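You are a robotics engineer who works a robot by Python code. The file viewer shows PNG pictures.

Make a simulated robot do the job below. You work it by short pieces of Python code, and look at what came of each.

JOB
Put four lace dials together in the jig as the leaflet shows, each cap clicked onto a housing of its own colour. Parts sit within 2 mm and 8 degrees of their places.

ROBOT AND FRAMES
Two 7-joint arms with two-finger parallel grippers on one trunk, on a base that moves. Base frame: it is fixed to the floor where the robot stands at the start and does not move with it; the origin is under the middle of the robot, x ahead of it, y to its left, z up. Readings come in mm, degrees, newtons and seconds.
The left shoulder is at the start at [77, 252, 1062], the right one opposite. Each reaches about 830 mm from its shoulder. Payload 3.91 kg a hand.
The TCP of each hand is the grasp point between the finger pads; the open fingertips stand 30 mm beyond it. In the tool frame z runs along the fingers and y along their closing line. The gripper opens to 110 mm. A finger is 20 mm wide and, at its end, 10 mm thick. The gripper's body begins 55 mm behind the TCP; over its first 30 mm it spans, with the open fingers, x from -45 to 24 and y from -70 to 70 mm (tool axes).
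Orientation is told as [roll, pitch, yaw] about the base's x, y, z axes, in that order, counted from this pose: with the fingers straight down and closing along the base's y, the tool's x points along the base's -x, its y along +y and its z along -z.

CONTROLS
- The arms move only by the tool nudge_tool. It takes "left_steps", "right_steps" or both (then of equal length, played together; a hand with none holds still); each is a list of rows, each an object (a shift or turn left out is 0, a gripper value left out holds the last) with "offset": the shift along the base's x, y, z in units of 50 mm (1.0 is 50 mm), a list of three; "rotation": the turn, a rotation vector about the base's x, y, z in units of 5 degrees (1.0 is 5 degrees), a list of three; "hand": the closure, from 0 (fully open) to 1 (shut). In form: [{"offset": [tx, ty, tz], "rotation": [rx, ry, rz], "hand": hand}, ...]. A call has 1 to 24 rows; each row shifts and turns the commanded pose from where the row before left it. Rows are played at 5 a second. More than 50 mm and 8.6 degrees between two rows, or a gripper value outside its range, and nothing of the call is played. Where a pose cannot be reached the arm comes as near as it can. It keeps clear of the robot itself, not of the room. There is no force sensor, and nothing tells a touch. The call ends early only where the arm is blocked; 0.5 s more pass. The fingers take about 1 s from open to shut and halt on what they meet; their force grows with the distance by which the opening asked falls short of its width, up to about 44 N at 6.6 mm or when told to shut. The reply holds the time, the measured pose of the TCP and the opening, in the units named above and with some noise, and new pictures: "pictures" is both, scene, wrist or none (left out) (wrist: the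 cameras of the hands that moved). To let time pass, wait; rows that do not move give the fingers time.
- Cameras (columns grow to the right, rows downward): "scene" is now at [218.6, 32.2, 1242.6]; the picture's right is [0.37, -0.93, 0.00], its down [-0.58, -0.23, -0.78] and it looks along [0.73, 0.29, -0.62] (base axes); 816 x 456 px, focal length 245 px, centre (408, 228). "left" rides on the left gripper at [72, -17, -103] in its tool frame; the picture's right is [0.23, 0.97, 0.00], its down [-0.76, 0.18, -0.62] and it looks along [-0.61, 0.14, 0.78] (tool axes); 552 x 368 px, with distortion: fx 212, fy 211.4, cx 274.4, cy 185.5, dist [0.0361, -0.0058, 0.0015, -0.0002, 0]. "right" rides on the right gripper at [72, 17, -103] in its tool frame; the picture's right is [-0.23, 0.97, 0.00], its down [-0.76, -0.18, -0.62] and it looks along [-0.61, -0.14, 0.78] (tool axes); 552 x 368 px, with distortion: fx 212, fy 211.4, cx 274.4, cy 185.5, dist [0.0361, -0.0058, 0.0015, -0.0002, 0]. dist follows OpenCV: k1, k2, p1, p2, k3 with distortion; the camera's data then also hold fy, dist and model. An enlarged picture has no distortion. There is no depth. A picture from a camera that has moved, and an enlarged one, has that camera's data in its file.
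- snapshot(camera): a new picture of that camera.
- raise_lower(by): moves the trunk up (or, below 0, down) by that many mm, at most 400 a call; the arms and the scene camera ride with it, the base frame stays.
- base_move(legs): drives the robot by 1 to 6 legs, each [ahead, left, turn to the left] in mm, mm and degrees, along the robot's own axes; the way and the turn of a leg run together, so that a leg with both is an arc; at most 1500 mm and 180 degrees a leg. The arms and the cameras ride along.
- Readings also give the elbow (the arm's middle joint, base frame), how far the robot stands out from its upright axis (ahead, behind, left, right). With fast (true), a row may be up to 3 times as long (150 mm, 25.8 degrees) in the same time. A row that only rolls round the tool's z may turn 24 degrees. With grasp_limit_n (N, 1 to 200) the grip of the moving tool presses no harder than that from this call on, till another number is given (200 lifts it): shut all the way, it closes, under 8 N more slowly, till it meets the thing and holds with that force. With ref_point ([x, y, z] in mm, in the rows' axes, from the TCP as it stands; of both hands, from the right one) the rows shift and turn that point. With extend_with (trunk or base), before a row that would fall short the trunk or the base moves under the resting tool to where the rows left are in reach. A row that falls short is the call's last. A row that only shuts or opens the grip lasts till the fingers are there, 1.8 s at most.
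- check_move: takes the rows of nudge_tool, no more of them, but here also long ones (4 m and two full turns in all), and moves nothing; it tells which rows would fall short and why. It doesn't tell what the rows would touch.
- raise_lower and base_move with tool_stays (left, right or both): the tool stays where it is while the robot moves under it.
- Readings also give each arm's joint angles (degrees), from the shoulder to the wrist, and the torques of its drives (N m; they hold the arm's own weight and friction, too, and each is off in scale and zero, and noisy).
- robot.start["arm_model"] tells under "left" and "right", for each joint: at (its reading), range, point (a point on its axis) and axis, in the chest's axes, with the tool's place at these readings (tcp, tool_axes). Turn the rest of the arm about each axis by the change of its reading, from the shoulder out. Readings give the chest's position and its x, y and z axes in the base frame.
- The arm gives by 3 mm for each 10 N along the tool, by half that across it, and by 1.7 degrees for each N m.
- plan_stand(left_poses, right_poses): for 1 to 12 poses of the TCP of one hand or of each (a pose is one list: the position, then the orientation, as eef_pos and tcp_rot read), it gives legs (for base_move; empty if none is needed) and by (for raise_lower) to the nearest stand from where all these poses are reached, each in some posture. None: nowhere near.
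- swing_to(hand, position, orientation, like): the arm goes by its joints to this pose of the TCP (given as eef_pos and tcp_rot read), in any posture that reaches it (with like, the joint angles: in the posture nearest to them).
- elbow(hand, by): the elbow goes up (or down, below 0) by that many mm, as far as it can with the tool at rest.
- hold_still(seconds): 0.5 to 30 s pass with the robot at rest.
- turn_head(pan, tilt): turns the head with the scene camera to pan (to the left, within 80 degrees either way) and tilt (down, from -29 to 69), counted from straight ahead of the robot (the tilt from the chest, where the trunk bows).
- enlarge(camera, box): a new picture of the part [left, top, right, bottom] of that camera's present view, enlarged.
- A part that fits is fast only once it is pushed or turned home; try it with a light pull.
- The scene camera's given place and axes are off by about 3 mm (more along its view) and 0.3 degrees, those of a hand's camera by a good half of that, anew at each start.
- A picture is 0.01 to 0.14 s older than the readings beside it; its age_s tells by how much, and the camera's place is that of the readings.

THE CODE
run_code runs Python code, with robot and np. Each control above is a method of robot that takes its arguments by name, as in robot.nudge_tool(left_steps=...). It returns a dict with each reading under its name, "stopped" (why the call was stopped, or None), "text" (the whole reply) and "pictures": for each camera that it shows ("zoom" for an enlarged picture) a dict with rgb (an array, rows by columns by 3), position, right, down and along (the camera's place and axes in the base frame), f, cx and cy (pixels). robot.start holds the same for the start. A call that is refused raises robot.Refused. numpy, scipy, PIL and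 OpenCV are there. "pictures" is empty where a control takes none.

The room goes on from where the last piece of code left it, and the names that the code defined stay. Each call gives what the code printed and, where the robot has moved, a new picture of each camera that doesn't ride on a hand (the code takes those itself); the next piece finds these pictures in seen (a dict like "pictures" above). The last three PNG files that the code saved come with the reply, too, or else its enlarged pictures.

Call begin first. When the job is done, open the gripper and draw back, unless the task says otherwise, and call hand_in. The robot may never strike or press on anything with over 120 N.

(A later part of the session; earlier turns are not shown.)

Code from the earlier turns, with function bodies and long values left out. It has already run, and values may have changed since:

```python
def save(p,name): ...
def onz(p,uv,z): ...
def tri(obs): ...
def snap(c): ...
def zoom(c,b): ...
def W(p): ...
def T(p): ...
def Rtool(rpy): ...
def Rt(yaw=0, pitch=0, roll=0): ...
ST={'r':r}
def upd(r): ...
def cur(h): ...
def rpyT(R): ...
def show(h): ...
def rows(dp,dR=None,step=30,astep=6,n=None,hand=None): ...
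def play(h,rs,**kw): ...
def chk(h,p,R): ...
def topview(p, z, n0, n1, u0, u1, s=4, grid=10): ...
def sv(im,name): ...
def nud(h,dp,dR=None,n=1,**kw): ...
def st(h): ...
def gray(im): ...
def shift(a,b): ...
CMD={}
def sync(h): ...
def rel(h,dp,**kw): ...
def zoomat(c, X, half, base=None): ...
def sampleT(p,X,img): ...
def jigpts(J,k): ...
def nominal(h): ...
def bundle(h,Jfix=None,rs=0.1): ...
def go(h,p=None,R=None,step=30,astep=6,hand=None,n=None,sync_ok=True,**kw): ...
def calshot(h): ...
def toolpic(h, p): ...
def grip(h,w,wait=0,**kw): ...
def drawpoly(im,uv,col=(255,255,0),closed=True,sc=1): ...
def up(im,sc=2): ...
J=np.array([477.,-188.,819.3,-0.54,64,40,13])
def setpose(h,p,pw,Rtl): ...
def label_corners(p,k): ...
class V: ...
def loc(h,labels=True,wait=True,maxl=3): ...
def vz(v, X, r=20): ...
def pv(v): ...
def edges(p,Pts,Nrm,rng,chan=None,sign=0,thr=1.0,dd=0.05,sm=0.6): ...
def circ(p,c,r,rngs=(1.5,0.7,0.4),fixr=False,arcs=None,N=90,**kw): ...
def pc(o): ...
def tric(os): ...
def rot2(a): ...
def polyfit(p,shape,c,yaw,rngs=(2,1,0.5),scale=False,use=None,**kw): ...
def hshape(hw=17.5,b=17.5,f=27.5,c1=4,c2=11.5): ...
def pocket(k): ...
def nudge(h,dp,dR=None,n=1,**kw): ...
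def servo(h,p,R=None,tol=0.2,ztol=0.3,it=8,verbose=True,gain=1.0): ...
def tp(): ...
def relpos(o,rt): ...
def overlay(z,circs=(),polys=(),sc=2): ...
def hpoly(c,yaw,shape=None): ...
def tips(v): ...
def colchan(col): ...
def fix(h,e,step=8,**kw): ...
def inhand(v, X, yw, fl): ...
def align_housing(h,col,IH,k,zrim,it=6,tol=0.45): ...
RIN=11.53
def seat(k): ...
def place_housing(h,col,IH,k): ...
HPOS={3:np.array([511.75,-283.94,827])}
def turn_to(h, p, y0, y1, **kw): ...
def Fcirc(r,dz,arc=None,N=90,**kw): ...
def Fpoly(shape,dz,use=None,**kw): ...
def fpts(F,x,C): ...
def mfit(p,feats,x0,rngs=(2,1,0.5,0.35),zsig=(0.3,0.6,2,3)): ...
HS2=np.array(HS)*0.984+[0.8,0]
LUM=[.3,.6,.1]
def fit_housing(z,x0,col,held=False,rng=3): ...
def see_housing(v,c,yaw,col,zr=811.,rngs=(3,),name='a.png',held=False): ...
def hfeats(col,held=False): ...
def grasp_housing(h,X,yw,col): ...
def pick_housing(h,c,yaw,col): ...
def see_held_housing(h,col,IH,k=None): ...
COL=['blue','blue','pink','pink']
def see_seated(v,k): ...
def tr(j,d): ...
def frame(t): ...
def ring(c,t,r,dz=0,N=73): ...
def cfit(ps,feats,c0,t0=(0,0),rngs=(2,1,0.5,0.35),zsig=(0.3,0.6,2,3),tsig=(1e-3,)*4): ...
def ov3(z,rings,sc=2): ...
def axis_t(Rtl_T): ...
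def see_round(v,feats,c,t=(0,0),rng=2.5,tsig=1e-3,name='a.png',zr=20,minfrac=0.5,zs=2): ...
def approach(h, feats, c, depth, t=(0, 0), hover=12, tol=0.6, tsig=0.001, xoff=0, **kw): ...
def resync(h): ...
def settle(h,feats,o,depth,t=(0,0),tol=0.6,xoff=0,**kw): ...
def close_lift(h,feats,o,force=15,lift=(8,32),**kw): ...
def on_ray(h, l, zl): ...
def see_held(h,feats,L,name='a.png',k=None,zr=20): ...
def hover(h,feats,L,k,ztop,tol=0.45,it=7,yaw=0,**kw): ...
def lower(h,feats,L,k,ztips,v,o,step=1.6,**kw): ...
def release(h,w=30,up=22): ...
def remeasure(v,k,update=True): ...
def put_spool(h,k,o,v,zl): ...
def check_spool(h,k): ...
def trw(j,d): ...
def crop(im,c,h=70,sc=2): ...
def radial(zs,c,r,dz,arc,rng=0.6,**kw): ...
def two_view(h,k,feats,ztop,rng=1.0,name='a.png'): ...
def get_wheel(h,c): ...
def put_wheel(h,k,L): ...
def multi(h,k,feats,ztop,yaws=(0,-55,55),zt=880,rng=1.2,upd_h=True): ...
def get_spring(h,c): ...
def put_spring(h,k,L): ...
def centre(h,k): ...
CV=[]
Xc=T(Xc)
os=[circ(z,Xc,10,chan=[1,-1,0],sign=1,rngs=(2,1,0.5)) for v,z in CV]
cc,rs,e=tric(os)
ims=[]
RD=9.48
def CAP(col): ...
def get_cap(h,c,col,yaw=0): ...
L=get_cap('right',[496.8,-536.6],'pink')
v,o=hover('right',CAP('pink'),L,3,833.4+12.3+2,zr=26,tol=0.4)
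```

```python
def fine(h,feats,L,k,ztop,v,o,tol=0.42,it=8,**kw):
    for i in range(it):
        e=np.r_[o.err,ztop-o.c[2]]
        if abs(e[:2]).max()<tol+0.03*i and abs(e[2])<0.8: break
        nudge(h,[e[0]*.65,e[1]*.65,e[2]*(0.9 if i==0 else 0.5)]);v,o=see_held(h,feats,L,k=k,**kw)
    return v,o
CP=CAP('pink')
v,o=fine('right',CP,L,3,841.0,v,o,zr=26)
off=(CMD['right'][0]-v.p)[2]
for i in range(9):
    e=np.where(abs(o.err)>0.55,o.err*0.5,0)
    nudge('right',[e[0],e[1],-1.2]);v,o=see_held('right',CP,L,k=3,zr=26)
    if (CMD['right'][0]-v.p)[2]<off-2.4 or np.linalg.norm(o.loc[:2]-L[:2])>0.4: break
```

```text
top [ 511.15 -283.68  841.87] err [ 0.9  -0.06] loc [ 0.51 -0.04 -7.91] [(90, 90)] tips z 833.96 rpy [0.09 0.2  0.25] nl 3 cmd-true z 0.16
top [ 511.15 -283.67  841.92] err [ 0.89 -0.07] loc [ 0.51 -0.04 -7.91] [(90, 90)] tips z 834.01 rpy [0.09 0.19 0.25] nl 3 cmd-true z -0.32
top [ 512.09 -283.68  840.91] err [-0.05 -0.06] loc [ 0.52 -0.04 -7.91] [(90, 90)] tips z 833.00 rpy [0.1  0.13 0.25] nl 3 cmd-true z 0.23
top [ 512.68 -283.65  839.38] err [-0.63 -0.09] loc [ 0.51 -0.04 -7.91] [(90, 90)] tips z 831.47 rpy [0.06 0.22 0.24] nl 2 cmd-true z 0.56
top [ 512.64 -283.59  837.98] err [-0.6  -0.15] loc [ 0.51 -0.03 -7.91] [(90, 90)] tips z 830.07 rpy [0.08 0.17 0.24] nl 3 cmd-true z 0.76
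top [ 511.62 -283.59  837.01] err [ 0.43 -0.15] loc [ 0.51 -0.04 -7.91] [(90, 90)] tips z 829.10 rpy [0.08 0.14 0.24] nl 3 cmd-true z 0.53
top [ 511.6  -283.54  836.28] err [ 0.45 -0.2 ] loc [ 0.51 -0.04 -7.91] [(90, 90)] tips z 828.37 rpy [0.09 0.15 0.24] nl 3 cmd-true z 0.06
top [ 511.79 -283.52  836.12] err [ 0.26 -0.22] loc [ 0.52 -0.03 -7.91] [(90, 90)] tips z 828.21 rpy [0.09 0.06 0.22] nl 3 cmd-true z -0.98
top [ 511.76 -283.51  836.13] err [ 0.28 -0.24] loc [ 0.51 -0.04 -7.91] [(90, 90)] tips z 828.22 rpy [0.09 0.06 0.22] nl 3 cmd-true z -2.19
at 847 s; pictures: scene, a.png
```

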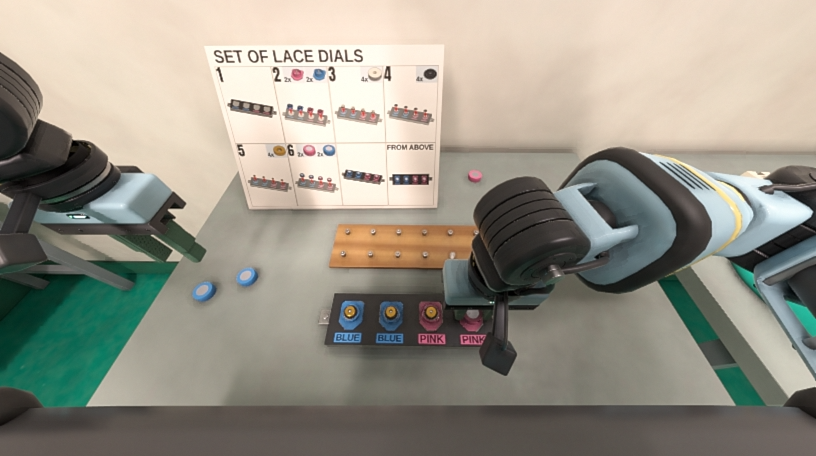

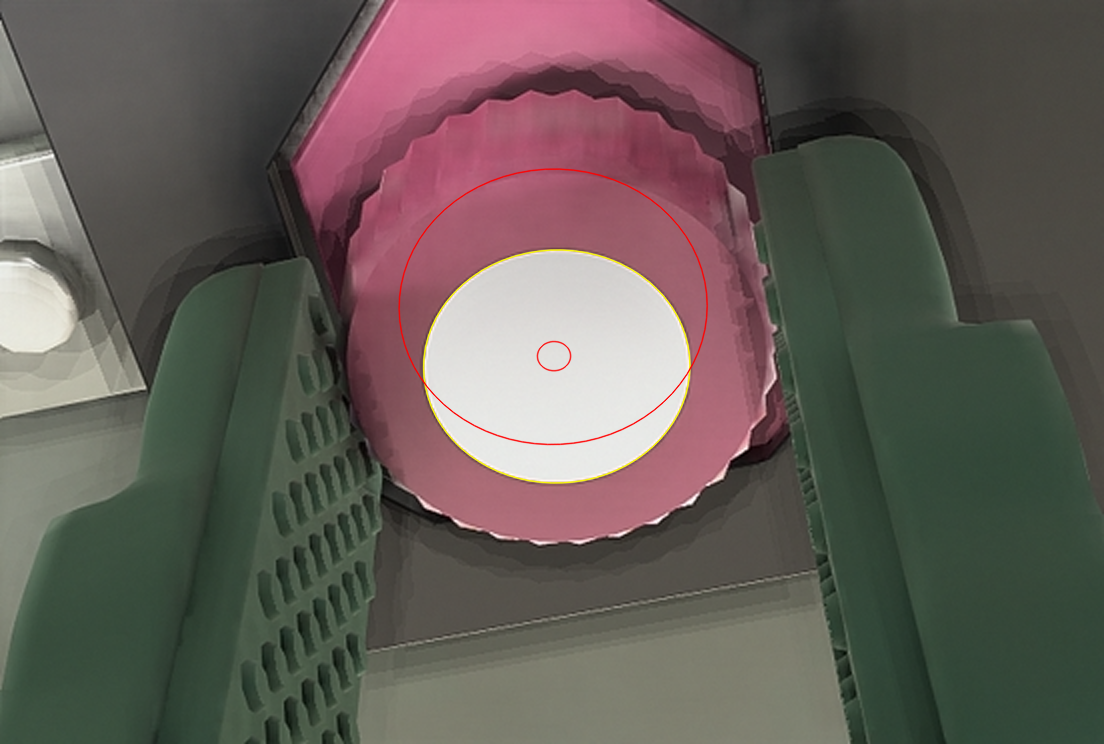

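```python
grip('right',0,grasp_limit_n=44)
def see_cap(h,col,L,k):
    v=loc(h);z=vz(v,tips(v)+v.RTl@L,26)
    o=cfit(z,CAP(col),tips(v)+v.RTl@L,axis_t(v.RTl),rngs=(1.5,0.7,0.4,0.3),zsig=(0.1,1,3,3),tsig=(1e-3,1e-3,.1,.1))
    o.loc=v.RTl.T@(o.c-tips(v));o.z=z
    print('top',o.c,'tilt',o.tilt,'loc',o.loc,o.n,'tips z %.2f'%tips(v)[2],'rpy',rpyT(v.R),'nl',v.nl,'cmd-true',CMD[h][0]-v.p,ST['r'][h+'_joint torques'][:4])
    return v,o
for i in range(6):
    nudge('right',[0,0,-1.5]);v,o=see_cap('right','pink',L,3)
save(o.z,'a.png')
```

```text
top [ 511.94 -283.53  836.39] tilt [ 0.28 -0.15] loc [ 0.68 -0.   -8.21] 90 tips z 828.18 rpy [0.06 0.11 0.27] nl 3 cmd-true [ 1.97  0.86 -3.65] [11.19, -0.81, 4.02, 0.48]
top [ 511.95 -283.54  836.22] tilt [ 0.21 -0.06] loc [ 0.65 -0.01 -8.15] 90 tips z 828.07 rpy [0.05 0.04 0.24] nl 2 cmd-true [ 2.03  0.86 -5.04] [10.19, -1.1, 3.32, 0.54]
top [ 511.83 -283.3   836.13] tilt [0.07 0.09] loc [ 0.63 -0.02 -8.12] 90 tips z 828.01 rpy [-0.08 -0.06  0.2 ] nl 2 cmd-true [ 2.2   0.56 -6.48] [8.88, -1.6, 2.89, 0.09]
top [ 511.62 -283.4   836.05] tilt [-0.17 -0.09] loc [ 0.59 -0.02 -8.06] 90 tips z 828.00 rpy [ 0.06 -0.24  0.14] nl 3 cmd-true [ 2.51  0.72 -7.97] [8.09, -1.49, 1.81, 0.7]
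top [ 511.62 -283.35  836.04] tilt [-0.02 -0.06] loc [ 0.63 -0.02 -8.13] 90 tips z 827.91 rpy [ 0.06 -0.21  0.23] nl 3 cmd-true [ 2.47  0.66 -9.38] [6.43, -1.01, 0.56, -0.44]
top [ 511.67 -283.35  836.04] tilt [ 0.05 -0.1 ] loc [ 0.64 -0.02 -8.16] 90 tips z 827.87 rpy [ 0.06 -0.21  0.23] nl 3 cmd-true [  2.4    0.67 -10.84] [5.97, -1.06, 0.04, -0.28]
at 853 s; pictures: scene, a.png
```

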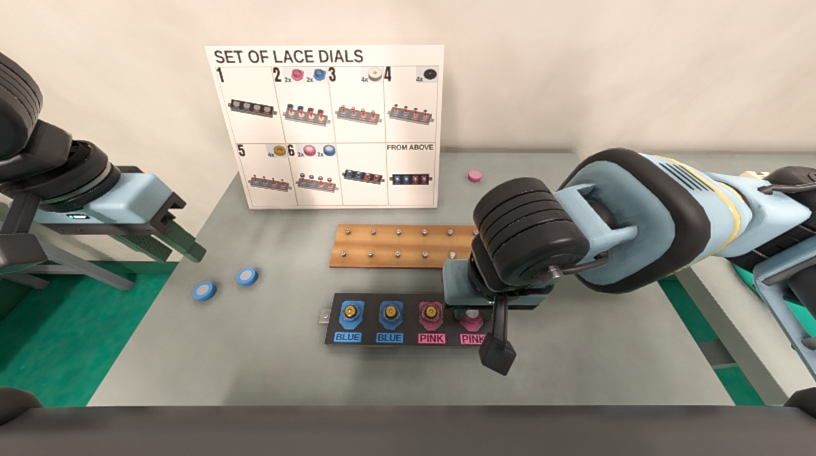

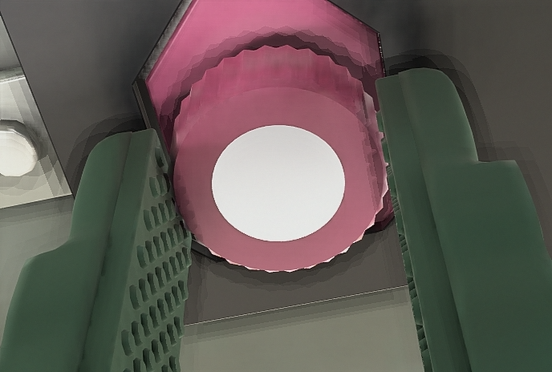

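```python
def flange_z(v,k,c):
    # height of the flange's nose, assuming it is coaxial with the cap at c
    z=vz(v,[c[0]-8,c[1],820],26)
    f=polyfit(z,HS2,[c[0],c[1],818.5],J[3],chan=colchan(COL[k]),sign=-1,rngs=(1.5,0.8,0.4),use=[3,4,5])
    return f,z
nudge('right',[0,0,10.5],n=3);v,o=see_cap('right','pink',L,3);f0,z0=flange_z(v,3,o.c);print(f0.c,f0.n);ims=[o.z['rgb']];zb=tips(v)[2]
for i in range(4):
    nudge('right',[0,0,0.9]);v,o=see_cap('right','pink',L,3);f,z=flange_z(v,3,o.c);print('   flange apparent',f.c-f0.c,f.n)
    if tips(v)[2]>zb+1.5: break
ims.append(o.z['rgb']);sv(np.hstack([up(i)[:500,200:900] for i in ims]),'a.png')
```

```text
top [ 511.88 -283.55  836.59] tilt [ 0.23 -0.08] loc [ 0.64 -0.01 -8.15] 90 tips z 828.44 rpy [0.05 0.04 0.22] nl 3 cmd-true [ 2.11  0.87 -0.91] [11.07, -0.78, 4.64, 0.95]
[ 511.97 -283.69  818.5 ] 57
top [ 512.26 -283.78  836.7 ] tilt [ 0.42 -0.05] loc [ 0.63 -0.01 -8.14] 90 tips z 828.56 rpy [0.03 0.16 0.26] nl 3 cmd-true [ 1.68  1.09 -0.13] [12.61, -1.0, 4.52, 0.45]
   flange apparent [0.19 0.03 0.  ] 41
top [ 512.   -283.64  837.37] tilt [ 0.29 -0.13] loc [ 0.64 -0.01 -8.16] 90 tips z 829.21 rpy [0.1  0.08 0.23] nl 3 cmd-true [1.97 0.98 0.12] [12.81, -1.29, 5.4, 0.97]
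   flange apparent [ 0.29 -0.12  0.  ] 56
top [ 512.03 -283.64  838.4 ] tilt [ 0.27 -0.1 ] loc [ 0.61 -0.01 -8.1 ] 90 tips z 830.30 rpy [0.08 0.09 0.23] nl 3 cmd-true [ 1.96  0.97 -0.07] [12.86, -1.44, 5.47, 0.96]
   flange apparent [ 0.54 -0.09  0.  ] 59
at 858 s; pictures: scene, a.png
```

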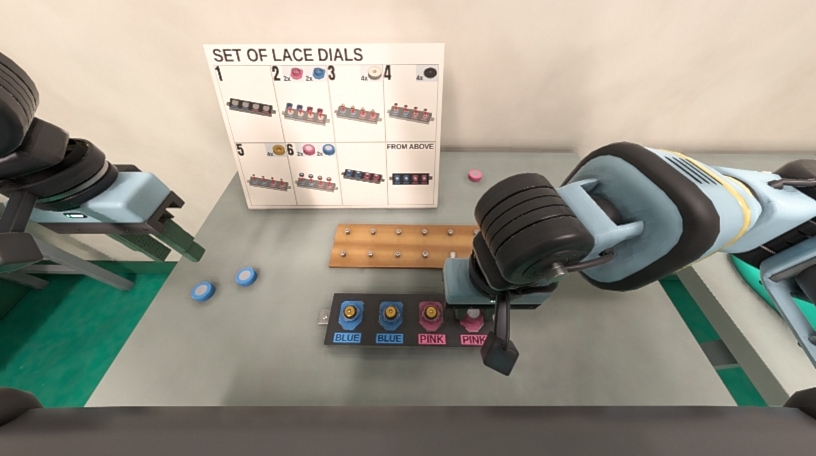

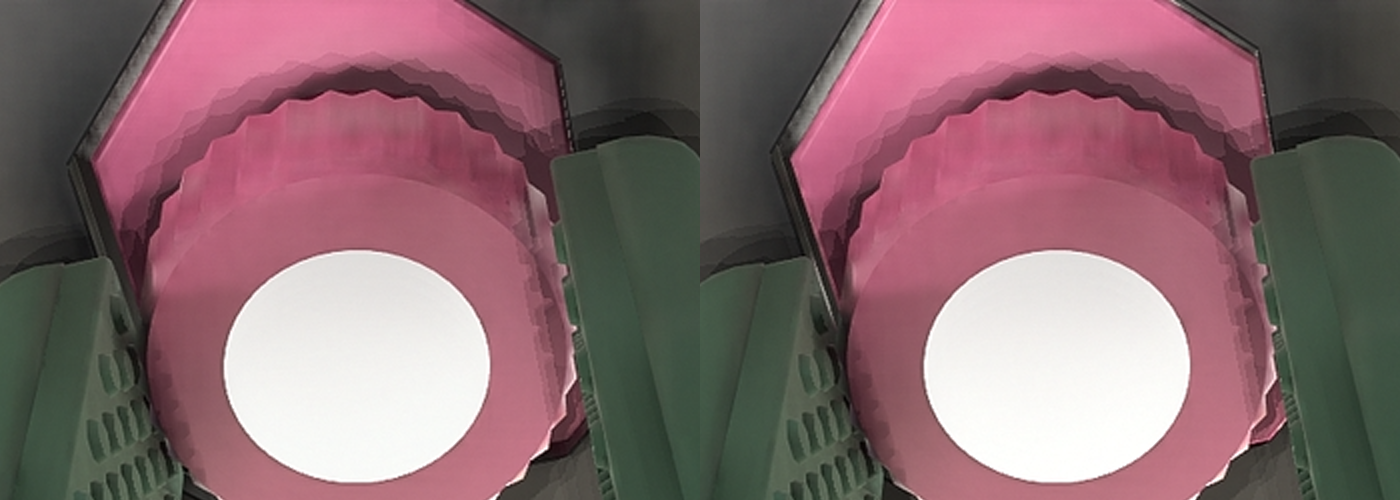

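```python
nudge('right',[0,0,-1.6]);v,o=see_cap('right','pink',L,3)
nudge('right',[0,0,-1.6]);v,o=see_cap('right','pink',L,3)
release('right',46,up=24)
im,o=multi('right',3,CAP('pink'),836.5,yaws=(0,-55,55),zt=884,upd_h=False);sv(up(im),'a.png')
```

```text
top [ 511.07 -283.77  836.79] tilt [ 0.2  -0.09] loc [ 0.61 -0.01 -8.11] 90 tips z 828.67 rpy [0.06 0.06 0.22] nl 3 cmd-true [ 2.93  1.09 -0.04] [12.59, -1.43, 5.3, 0.88]
top [ 511.56 -283.37  836.5 ] tilt [0.24 0.05] loc [ 0.6  -0.02 -8.09] 90 tips z 828.41 rpy [-0.06  0.09  0.28] nl 3 cmd-true [ 2.44  0.64 -1.38] [11.74, -1.34, 4.88, 0.67]
3 top [ 511.98 -283.63  836.27] tilt [-0.23 -0.05] off axis [-0.06  0.11] fit 270/270 [3, 1, 2] housing vs seat [-0.2   0.48]
at 869 s; pictures: scene
```

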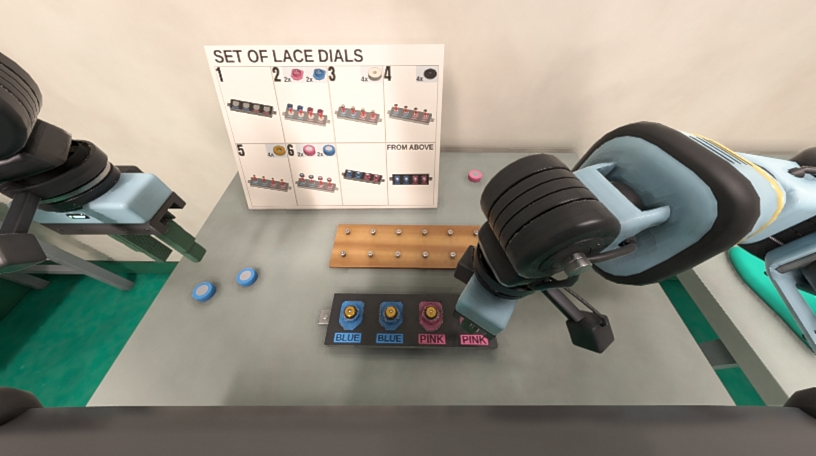

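```python
go('right',[560,-400,910],Rt(0))
Sx=snap('scene')
print('cap',T(onz(Sx,(475,175),810)),'leaflet BR',T(onz(Sx,(438,207),800.5)),'table back',T(onz(Sx,(500,153),800.5)))
z=zoom('scene',[400,120,560,215]);save(z,'a.png')
go('right',[720,-400,910]);v=loc('right',labels=False);save(v.base,'b.png');VB=v
print(chk('right',[852,-345,835],Rt(0)))
```

```text
cap [ 857.23 -350.53  810.  ] leaflet BR [ 758.98 -252.78  800.5 ] table back [ 958.91 -437.65  800.5 ]
every row is in reach
at 874 s; pictures: scene, a.png, b.png
```

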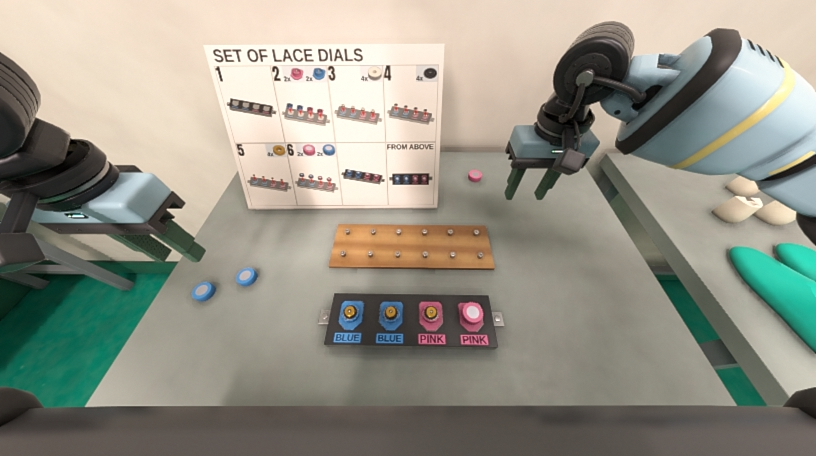

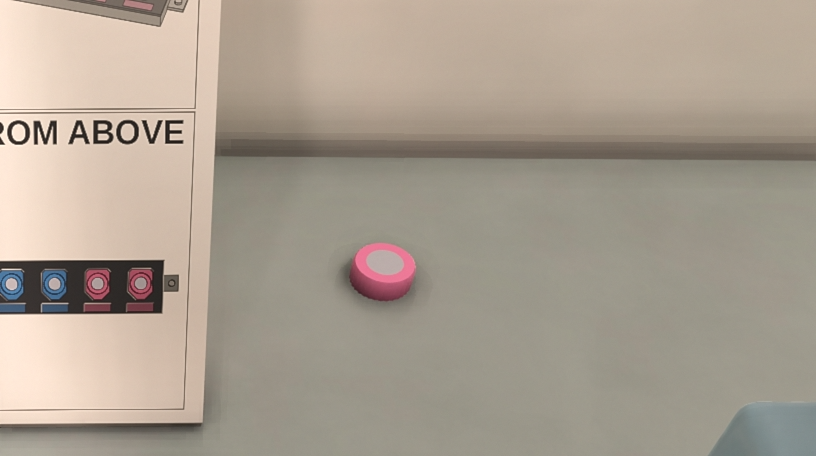

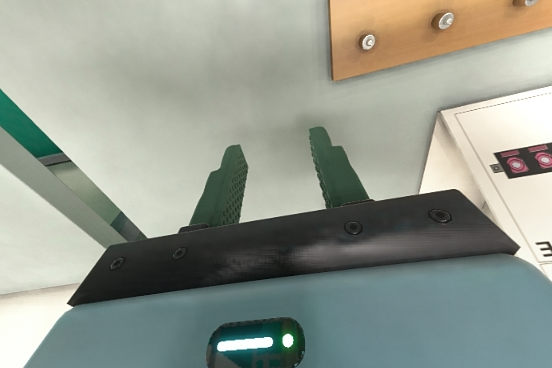

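```python
grip('right',42)
go('right',[845,-400,890],step=20);go('right',[850,-352,880],step=12);show('right')
v=loc('right',labels=False);z=vz(v,[852,-347,810],35);sv(topview(z,812.7,815,890,-385,-310,s=7),'a.png');save(v.base,'b.png')
```

```text
go: off by [-5.05 -1.47 -0.8 ] 0.28 None []
right pos [ 851.21 -349.13  881.5 ] rpy [-0.3  0.1 -0.1] w 41.7 q [119.5, 15.8, -80.7, 50.7, -97.6, 95.0, -145.1] stop None
at 878 s; pictures: scene, a.png, b.png
```

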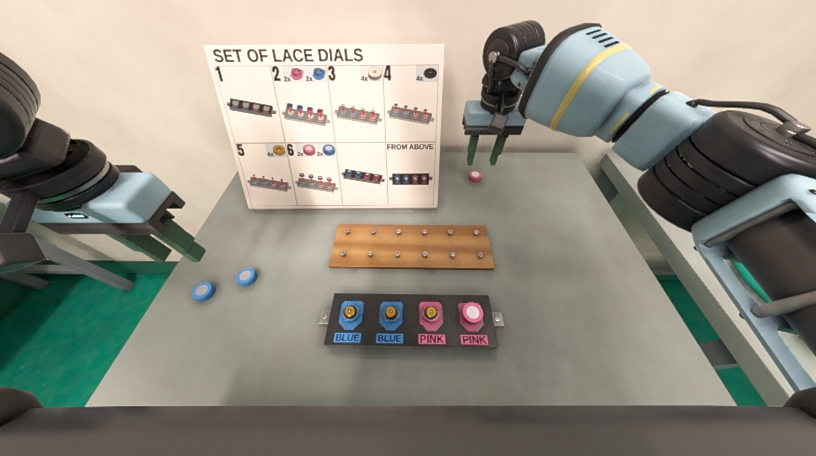

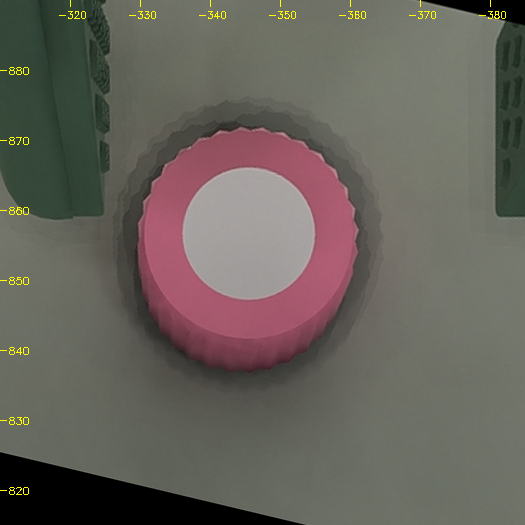

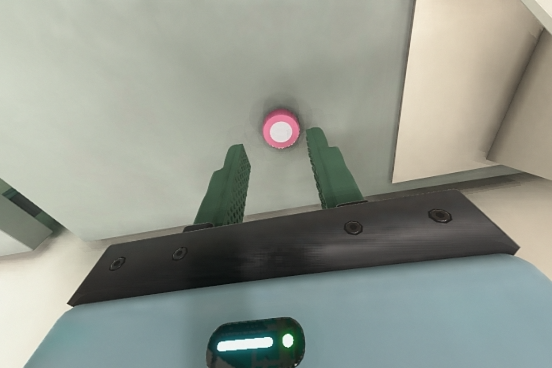

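```python
def seat_cap(h,k,L):
    col=COL[k];CP=CAP(col)
    v,o=hover(h,CP,L,k,833.4+12.3+2,zr=26,tol=0.5,it=4)
    v,o=fine(h,CP,L,k,841.0,v,o,zr=26)
    off=(CMD[h][0]-v.p)[2]
    for i in range(9):
        e=np.where(abs(o.err)>0.55,o.err*0.5,0)
        nudge(h,[e[0],e[1],-1.2]);v,o=see_held(h,CP,L,k=k,zr=26)
        if (CMD[h][0]-v.p)[2]<off-2.4 or np.linalg.norm(o.loc[:2]-L[:2])>0.4: break
    return v,o,off
L=get_cap('right',[856.7,-345.5],'pink')
go('right',[850,-400,895],step=15);go('right',[620,-390,900]);go('right',[HPOS[2][0],HPOS[2][1],895])
v,o,off=seat_cap('right',2,L)
```

```text
part [ 857.58 -344.86  812.09] tilt [ 0. -0.] in tool(from tips) [ 0.8  -2.49 14.57] [(90, 90)] [0.]
part [ 856.59 -345.    812.22] tilt [0. 0.] in tool(from tips) [ 0.89  0.33 12.13] [(90, 90)] [0.]
part [ 856.16 -345.1   812.8 ] tilt [0.01 0.  ] in tool(from tips) [ 1.11 -0.44  2.06] [(90, 90)] [-0.]
part [ 855.51 -344.98  812.23] tilt [0.01 0.  ] in tool(from tips) [ 0.16 -1.13 -6.03] [(90, 90)] [-0.]
part [ 856.58 -345.13  812.05] tilt [0.01 0.  ] in tool(from tips) [ 0.17  0.02 -7.04] [(90, 90)] [0.]
width 30.8
part [ 856.38 -343.8   863.96] tilt [0.25 0.08] in tool(from tips) [ 0.3  -0.02 -7.31] [(90, 90)] [-0.]
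w 30.8 tool tilt [-0.03  0.14]
L [ 0.3  -0.02 -7.31] before closing -7.03905956535897
top [ 513.39 -222.76  853.04] err [-0.01  2.71] loc [ 0.27 -0.01 -7.31] [(90, 90)] tips z 845.73 rpy [ 0.11 -0.05 -0.01] nl 3 cmd-true z 0.66
top [ 512.48 -221.2   847.09] err [0.91 1.15] loc [ 0.27 -0.01 -7.31] [(90, 90)] tips z 839.78 rpy [ 0.15 -0.03 -0.01] nl 3 cmd-true z 1.26
top [ 513.46 -221.16  847.02] err [-0.08  1.11] loc [ 0.27 -0.01 -7.31] [(90, 90)] tips z 839.71 rpy [ 0.11 -0.05 -0.02] nl 3 cmd-true z 1.73
top [ 513.46 -220.18  848.04] err [-0.08  0.13] loc [ 0.27 -0.01 -7.31] [(90, 90)] tips z 840.73 rpy [ 0.12 -0.02 -0.01] nl 3 cmd-true z 1.15
top [ 512.3  -220.11  842.22] err [1.08 0.07] loc [ 0.27 -0.01 -7.31] [(90, 90)] tips z 834.91 rpy [ 0.12 -0.01 -0.03] nl 3 cmd-true z 0.64
top [ 513.35 -220.1   841.17] err [0.04 0.06] loc [ 0.27 -0.01 -7.31] [(90, 90)] tips z 833.86 rpy [ 0.11  0.01 -0.03] nl 3 cmd-true z 1.07
top [ 513.29 -219.07  840.16] err [ 0.09 -0.98] loc [ 0.28 -0.01 -7.31] [(90, 90)] tips z 832.85 rpy [ 0.1   0.   -0.02] nl 3 cmd-true z 0.88
top [ 513.27 -219.14  839.24] err [ 0.11 -0.91] loc [ 0.27 -0.01 -7.31] [(90, 90)] tips z 831.93 rpy [ 0.08 -0.07 -0.03] nl 3 cmd-true z 0.61
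top [ 513.23 -219.2   838.27] err [ 0.15 -0.85] loc [ 0.28 -0.01 -7.31] [(90, 90)] tips z 830.96 rpy [ 0.12 -0.06 -0.02] nl 3 cmd-true z 0.38
top [ 513.62 -219.51  837.34] err [-0.24 -0.54] loc [ 0.27 -0.01 -7.31] [(90, 90)] tips z 830.03 rpy [ 0.13  0.05 -0.02] nl 3 cmd-true z 0.11
top [ 513.55 -220.5   836.3 ] err [-0.17  0.45] loc [ 0.28 -0.01 -7.31] [(90, 90)] tips z 828.99 rpy [ 0.14 -0.09 -0.04] nl 3 cmd-true z -0.06
top [ 513.1  -219.99  836.43] err [ 0.28 -0.06] loc [ 0.27 -0.01 -7.31] [(90, 90)] tips z 829.12 rpy [0.06 0.03 0.01] nl 3 cmd-true z -1.38
at 908 s; pictures: scene, a.png
```

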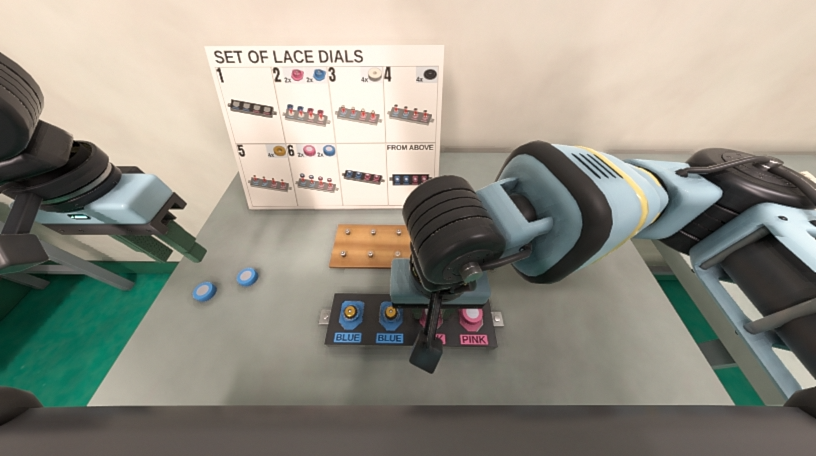

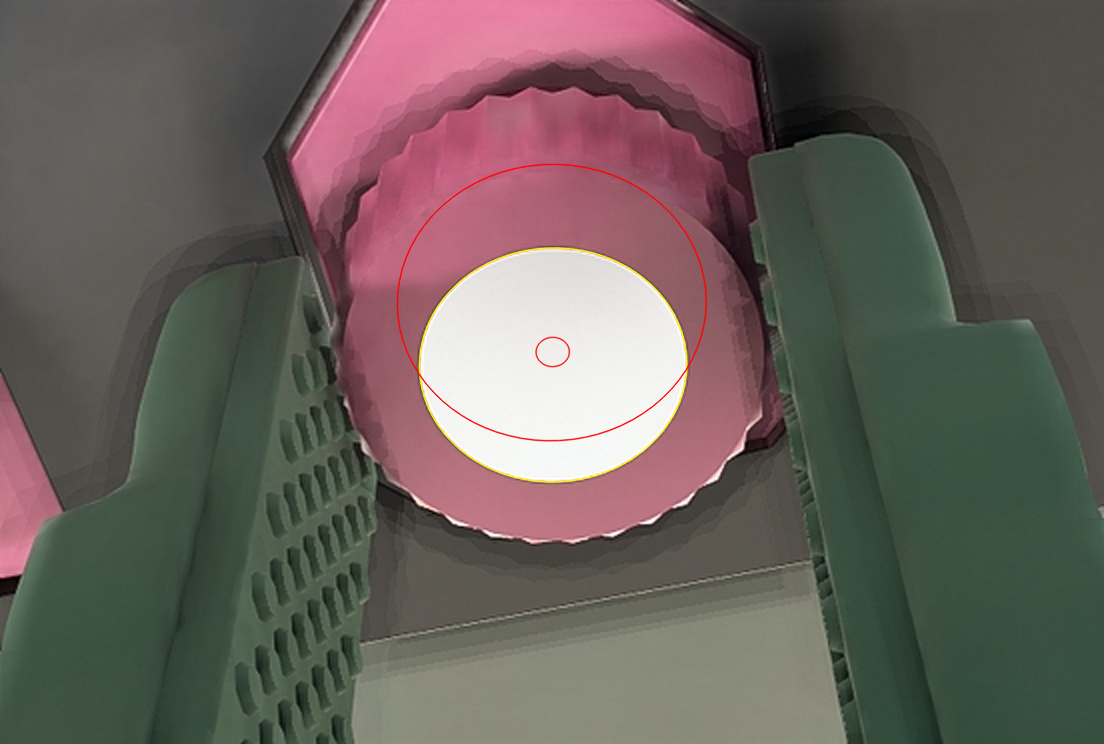

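```python
def press_test(h,k,L,off):
    col=COL[k];grip(h,0,grasp_limit_n=44)
    v,o=see_cap(h,col,L,k)
    while (CMD[h][0]-v.p)[2]>off-10.6:
        nudge(h,[0,0,-2.2],n=2);v,o=see_cap(h,col,L,k)
        assert o.c[2]>833 and abs(o.loc[2]-L[2])<2
    upd(robot.hold_still(seconds=0.5))
    nudge(h,[0,0,off-0.8-(CMD[h][0]-v.p)[2]],n=3);v,o=see_cap(h,col,L,k);f0,z0=flange_z(v,k,o.c);ims=[o.z['rgb']];zb=tips(v)[2];c0=o.c.copy()
    for i in range(5):
        nudge(h,[0,0,0.9]);v,o=see_cap(h,col,L,k);f,z=flange_z(v,k,o.c);print('   flange apparent minus cap shift',(f.c-f0.c)[:2]-(o.c-c0)[:2],f.n)
        if tips(v)[2]>zb+1.4: break
    ims.append(o.z['rgb']);sv(np.hstack([up(i)[:500,200:900] for i in ims]),'pull%d.png'%k)
    for i in range(4):
        nudge(h,[0,0,-1.4]);v,o=see_cap(h,col,L,k)
        if (CMD[h][0]-v.p)[2]<off-1.2: break
    return v,o
v,o=press_test('right',2,L,off)
```

```text
top [ 513.   -219.98  836.39] tilt [ 0.21 -0.16] loc [ 0.3  -0.01 -7.36] 90 tips z 829.04 rpy [ 0.04 -0.01 -0.  ] nl 3 cmd-true [ 1.27  2.88 -1.3 ] [12.49, -1.51, 4.74, 0.87]
top [ 513.13 -219.93  836.3 ] tilt [ 0.35 -0.2 ] loc [ 0.32 -0.01 -7.4 ] 90 tips z 828.90 rpy [0.02 0.11 0.03] nl 3 cmd-true [ 1.07  2.83 -3.36] [11.44, -1.34, 4.11, -0.23]
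top [ 513.1  -219.61  836.12] tilt [ 0.18 -0.01] loc [ 0.28 -0.02 -7.32] 90 tips z 828.79 rpy [-0.14  0.04 -0.02] nl 3 cmd-true [ 1.17  2.43 -5.46] [10.23, -1.57, 2.97, -0.37]
top [ 513.06 -219.64  836.06] tilt [ 0.25 -0.12] loc [ 0.3  -0.01 -7.36] 90 tips z 828.70 rpy [-0.02  0.04  0.04] nl 3 cmd-true [ 1.19  2.51 -7.56] [9.19, -1.17, 1.98, -0.79]
top [ 513.03 -219.64  836.  ] tilt [ 0.19 -0.17] loc [ 0.31 -0.01 -7.37] 90 tips z 828.63 rpy [ 0.02 -0.02  0.05] nl 3 cmd-true [ 1.23  2.53 -9.69] [7.69, -1.17, 0.91, -0.62]
top [ 513.18 -219.96  836.51] tilt [ 0.36 -0.18] loc [ 0.29 -0.01 -7.34] 90 tips z 829.17 rpy [0.02 0.19 0.05] nl 3 cmd-true [ 1.03  2.85 -0.26] [12.96, -0.93, 5.29, 0.49]
top [ 513.25 -220.07  836.8 ] tilt [ 0.5 -0.2] loc [ 0.32 -0.   -7.4 ] 90 tips z 829.40 rpy [0.04 0.26 0.03] nl 3 cmd-true [0.9  2.97 0.4 ] [13.82, -0.96, 5.9, 0.31]
   flange apparent minus cap shift [0.01 0.04] 59
top [ 513.28 -220.1   836.75] tilt [ 0.43 -0.2 ] loc [ 0.29 -0.01 -7.36] 90 tips z 829.39 rpy [0.05 0.25 0.03] nl 3 cmd-true [0.89 3.01 1.31] [14.02, -1.02, 5.74, 0.4]
   flange apparent minus cap shift [-0.01  0.05] 59
top [ 513.44 -219.97  837.53] tilt [ 0.81 -0.05] loc [ 0.32 -0.01 -7.41] 90 tips z 830.12 rpy [-0.12  0.51  0.01] nl 3 cmd-true [0.6  2.81 1.49] [15.03, -1.45, 6.44, -0.31]
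   flange apparent minus cap shift [0.09 0.06] 59
top [ 513.45 -219.88  837.83] tilt [0.88 0.02] loc [ 0.31 -0.01 -7.4 ] 90 tips z 830.42 rpy [-0.16  0.54  0.02] nl 3 cmd-true [0.59 2.7  2.08] [15.17, -1.84, 6.89, -0.42]
   flange apparent minus cap shift [0.15 0.03] 59
top [ 515.53 -220.12  840.35] tilt [ 0.39 -0.21] loc [ 0.29 -0.01 -7.35] 90 tips z 833.00 rpy [0.09 0.06 0.  ] nl 3 cmd-true [-1.28  3.04  0.4 ] [13.97, -1.96, 5.87, 1.04]
   flange apparent minus cap shift [ 0.92 -0.07] 59
top [ 515.51 -220.06  839.71] tilt [ 0.25 -0.17] loc [ 0.3  -0.01 -7.37] 90 tips z 832.34 rpy [ 0.04 -0.08  0.  ] nl 3 cmd-true [-1.21  2.97 -0.34] [13.18, -1.83, 5.11, 1.17]
at 920 s; pictures: scene, pull2.png
```

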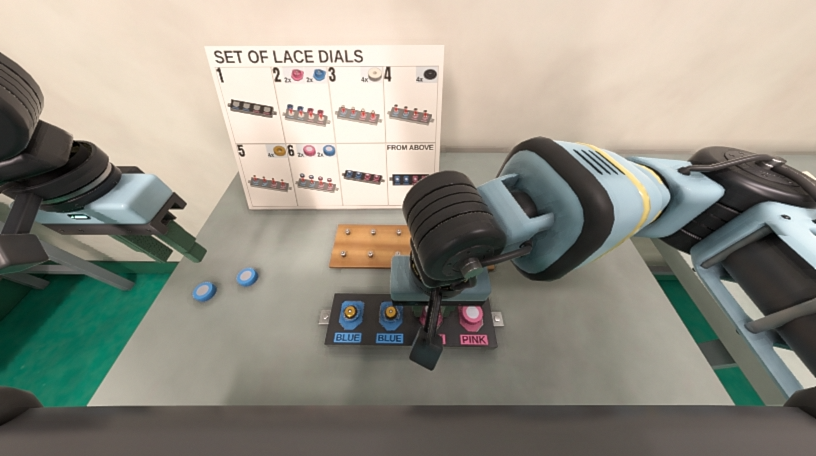

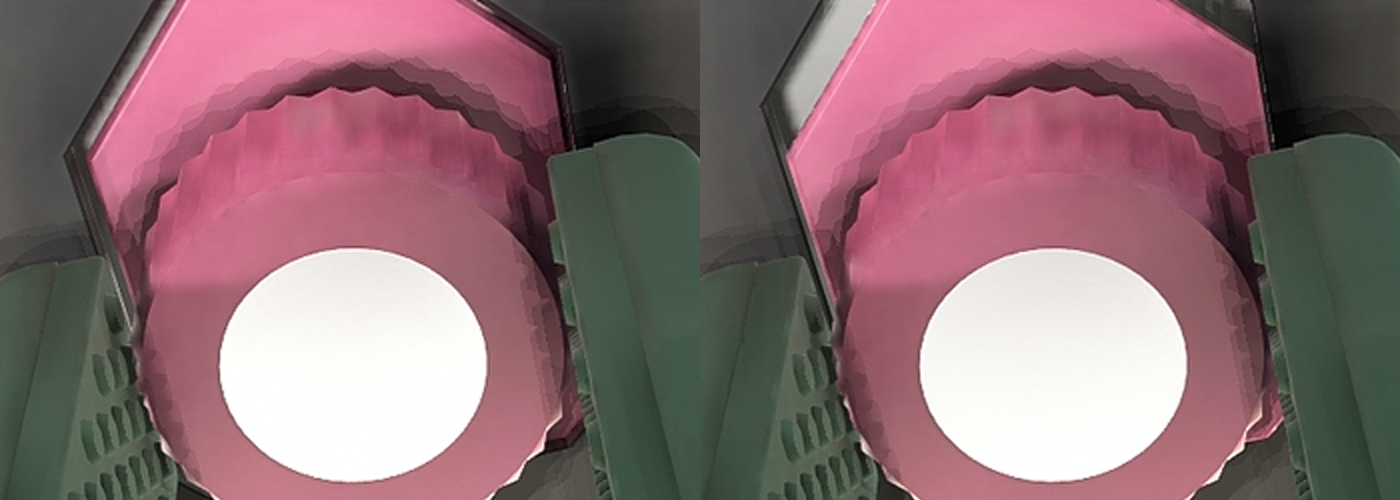

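```python
def reseat(h,k,L):
    col=COL[k];CP=CAP(col);HPOS[k]=np.r_[seat(k)[:2]+[-0.1,0],827]
    v,o=see_held(h,CP,L,k=k,zr=26)
    if o.c[2]<840.6: nudge(h,[0,0,841.2-o.c[2]]);v,o=see_held(h,CP,L,k=k,zr=26)
    v,o=fine(h,CP,L,k,841.0,v,o,zr=26,tol=0.45)
    off=(CMD[h][0]-v.p)[2]
    for i in range(8):
        e=np.where(abs(o.err)>0.55,o.err*0.6,0)
        nudge(h,[e[0],e[1],-1.3]);v,o=see_held(h,CP,L,k=k,zr=26)
        if o.c[2]<836.6 or (CMD[h][0]-v.p)[2]<off-2.4: break
    return v,o
L=on_ray('right',o.loc,-7.35)
v,o=reseat('right',2,L)
```

```text
top [ 515.51 -220.06  839.68] err [-2.77 -0.17] loc [ 0.29 -0.01 -7.35] [(90, 90)] tips z 832.33 rpy [ 0.04 -0.08  0.01] nl 3 cmd-true z -0.33
top [ 513.94 -220.18  840.74] err [-1.2  -0.04] loc [ 0.29 -0.01 -7.35] [(90, 90)] tips z 833.40 rpy [ 0.08 -0.04  0.  ] nl 3 cmd-true z 0.13
top [ 513.99 -220.18  840.73] err [-1.25 -0.05] loc [ 0.29 -0.01 -7.35] [(90, 90)] tips z 833.38 rpy [ 0.06 -0.04 -0.  ] nl 3 cmd-true z 0.37
top [ 512.43 -220.71  840.65] err [0.31 0.48] loc [ 0.29 -0.01 -7.35] [(90, 90)] tips z 833.30 rpy [0.08 0.07 0.01] nl 3 cmd-true z 0.59
top [ 512.41 -220.66  839.22] err [0.33 0.43] loc [ 0.29 -0.01 -7.35] [(90, 90)] tips z 831.87 rpy [ 0.1  -0.02  0.  ] nl 3 cmd-true z 0.72
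top [ 512.45 -220.68  837.12] err [0.3  0.45] loc [ 0.29 -0.01 -7.35] [(90, 90)] tips z 829.78 rpy [0.09 0.07 0.  ] nl 3 cmd-true z 1.51
top [ 512.48 -220.7   836.61] err [0.27 0.47] loc [ 0.29 -0.01 -7.35] [(90, 90)] tips z 829.26 rpy [0.11 0.04 0.  ] nl 3 cmd-true z 0.73
top [ 512.45 -220.67  836.59] err [0.3  0.44] loc [ 0.28 -0.01 -7.35] [(90, 90)] tips z 829.24 rpy [ 0.09 -0.05  0.01] nl 3 cmd-true z -0.55
at 928 s; pictures: scene, a.png
```

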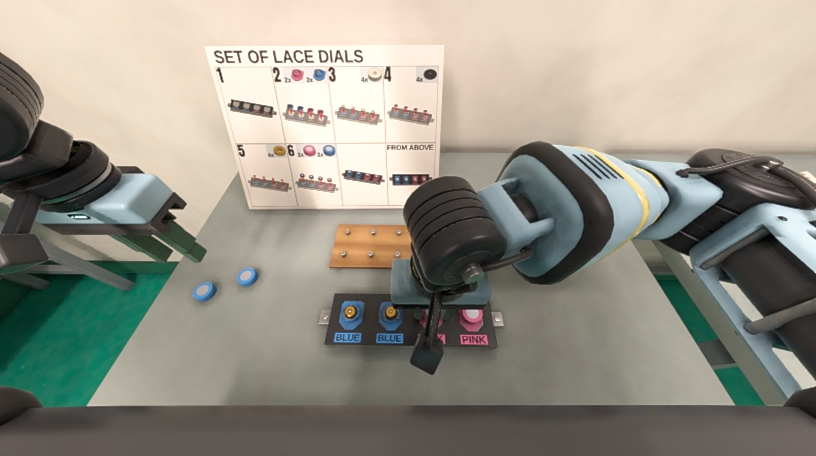

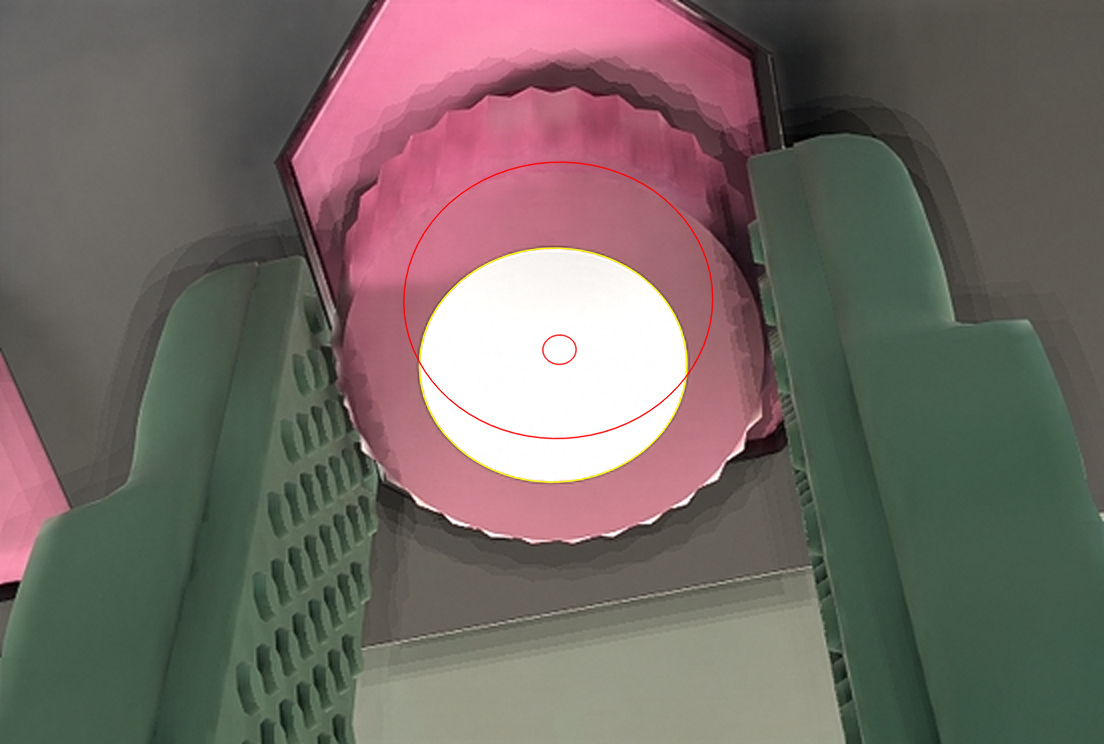

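```python
release('right',46,up=24)
im,o=multi('right',2,CAP('pink'),836.4,yaws=(0,-55,55),zt=884,upd_h=False);sv(up(im),'d2.png')
go('right',[520,-300,920],Rt(0));go('right',[540,-500,950]);show('right')
resync('left');grip('left',42)
go('left',[570,145,900],Rt(0));v=loc('left',labels=False)
z=vz(v,[568,145,810],60);sv(topview(z,812.7,525,615,80,210,s=6),'bc.png')
```

```text
2 top [ 512.76 -220.64  836.21] tilt [-0.25 -0.07] off axis [ 0.01 -0.41] fit 270/270 [3, 1, 2] housing vs seat [-0.1  0. ]
go: off by [ 0.01 -5.23 -1.5 ] 0.52 None []
right pos [ 538.29 -499.07  950.9 ] rpy [0.5 0.  0.2] w 46.0 q [121.7, 74.4, -71.9, 135.2, -77.4, 101.9, -117.7] stop None
at 945 s; pictures: scene, bc.png
```

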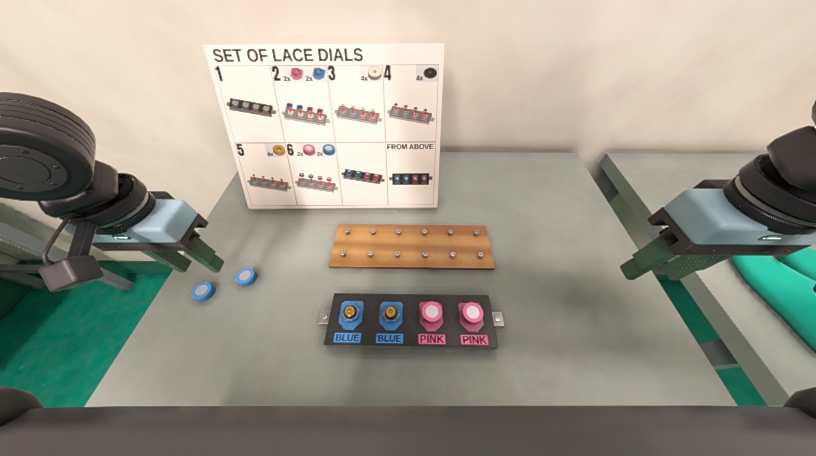

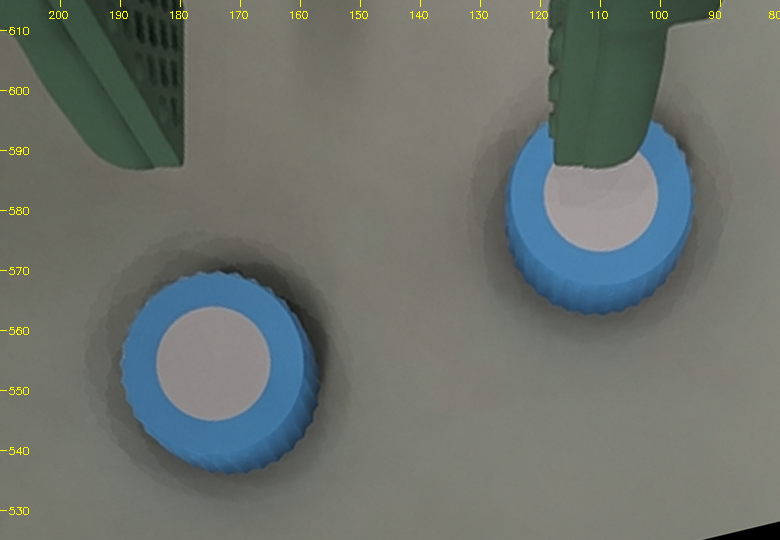

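```python
L=get_cap('left',[582.7,109.8],'blue')
go('left',[560,60,895]);go('left',[HPOS[1][0],HPOS[1][1],895])
v,o,off=seat_cap('left',1,L)
```

```text
part [582.9  109.72 812.49] tilt [0. 0.] in tool(from tips) [ 0.2   1.24 17.57] [(90, 90)] [-0.]
part [583.36 109.73 812.69] tilt [0. 0.] in tool(from tips) [ 0.08 -0.76 11.44] [(90, 90)] [-0.]
part [582.28 109.23 812.57] tilt [0. 0.] in tool(from tips) [0.13 0.18 1.54] [(90, 90)] [0.]
part [582.41 109.69 812.45] tilt [0. 0.] in tool(from tips) [-0.06  0.74 -5.91] [(90, 90)] [0.]
part [582.88 109.49 813.34] tilt [0. 0.] in tool(from tips) [-1.08 -0.22 -6.91] [(90, 90)] [0.]
part [582.96 109.57 812.57] tilt [ 0. -0.] in tool(from tips) [ 0.93  0.77 -6.95] [(90, 90)] [-0.]
part [583.16 110.08 811.94] tilt [-0.  0.] in tool(from tips) [-0.13 -0.22 -7.99] [(90, 90)] [-0.]
width 30.8
part [582.02 108.66 863.11] tilt [0.19 0.08] in tool(from tips) [-0.08 -0.01 -8.1 ] [(90, 90)] [-0.]
w 30.8 tool tilt [0.07 0.03]
L [-0.08 -0.01 -8.1 ] before closing -7.985932499889463
top [ 515.41 -154.21  853.73] err [-2.25 -2.65] loc [-0.1  -0.04 -8.11] [(90, 90)] tips z 845.62 rpy [-0.03  0.06  0.1 ] nl 3 cmd-true z -0.03
top [ 512.82 -158.33  848.09] err [0.34 1.47] loc [-0.1  -0.04 -8.11] [(90, 90)] tips z 839.98 rpy [0.   0.04 0.08] nl 3 cmd-true z -0.42
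top [ 512.88 -156.83  848.12] err [ 0.28 -0.04] loc [-0.1  -0.04 -8.11] [(90, 90)] tips z 840.01 rpy [-0.01  0.05  0.1 ] nl 3 cmd-true z -0.71
top [ 511.83 -156.85  841.11] err [ 1.33 -0.01] loc [-0.09 -0.04 -8.11] [(90, 90)] tips z 833.00 rpy [-0.04  0.06  0.09] nl 3 cmd-true z -0.11
top [ 512.87 -156.84  841.09] err [ 0.29 -0.02] loc [-0.09 -0.04 -8.11] [(90, 90)] tips z 832.98 rpy [-0.01  0.07  0.1 ] nl 3 cmd-true z -0.14
top [ 512.84 -156.81  840.16] err [ 0.33 -0.05] loc [-0.09 -0.04 -8.11] [(90, 90)] tips z 832.05 rpy [-0.04 -0.04  0.1 ] nl 3 cmd-true z -0.41
top [ 512.88 -157.84  838.77] err [0.28 0.98] loc [-0.09 -0.04 -8.11] [(90, 90)] tips z 830.66 rpy [ 0.03 -0.06  0.1 ] nl 3 cmd-true z -0.22
top [ 512.89 -156.83  836.71] err [ 0.27 -0.03] loc [-0.09 -0.04 -8.11] [(90, 90)] tips z 828.60 rpy [-0.01 -0.04  0.11] nl 3 cmd-true z 0.64
top [ 513.43 -156.9   835.86] err [-0.27  0.03] loc [-0.09 -0.04 -8.11] [(90, 90)] tips z 827.75 rpy [ 0.03 -0.01  0.12] nl 3 cmd-true z 0.29
top [ 513.26 -156.64  836.01] err [-0.1  -0.22] loc [-0.09 -0.04 -8.11] [(90, 90)] tips z 827.90 rpy [-0.12 -0.07  0.08] nl 3 cmd-true z -1.06
top [ 513.26 -156.74  835.94] err [-0.1  -0.12] loc [-0.09 -0.04 -8.11] [(90, 90)] tips z 827.83 rpy [-0.02 -0.13  0.1 ] nl 3 cmd-true z -2.19
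top [ 513.28 -157.03  835.84] err [-0.12  0.16] loc [-0.09 -0.03 -8.11] [(90, 90)] tips z 827.73 rpy [-0.05 -0.15  0.1 ] nl 3 cmd-true z -3.29
at 974 s; pictures: scene, a.png
```

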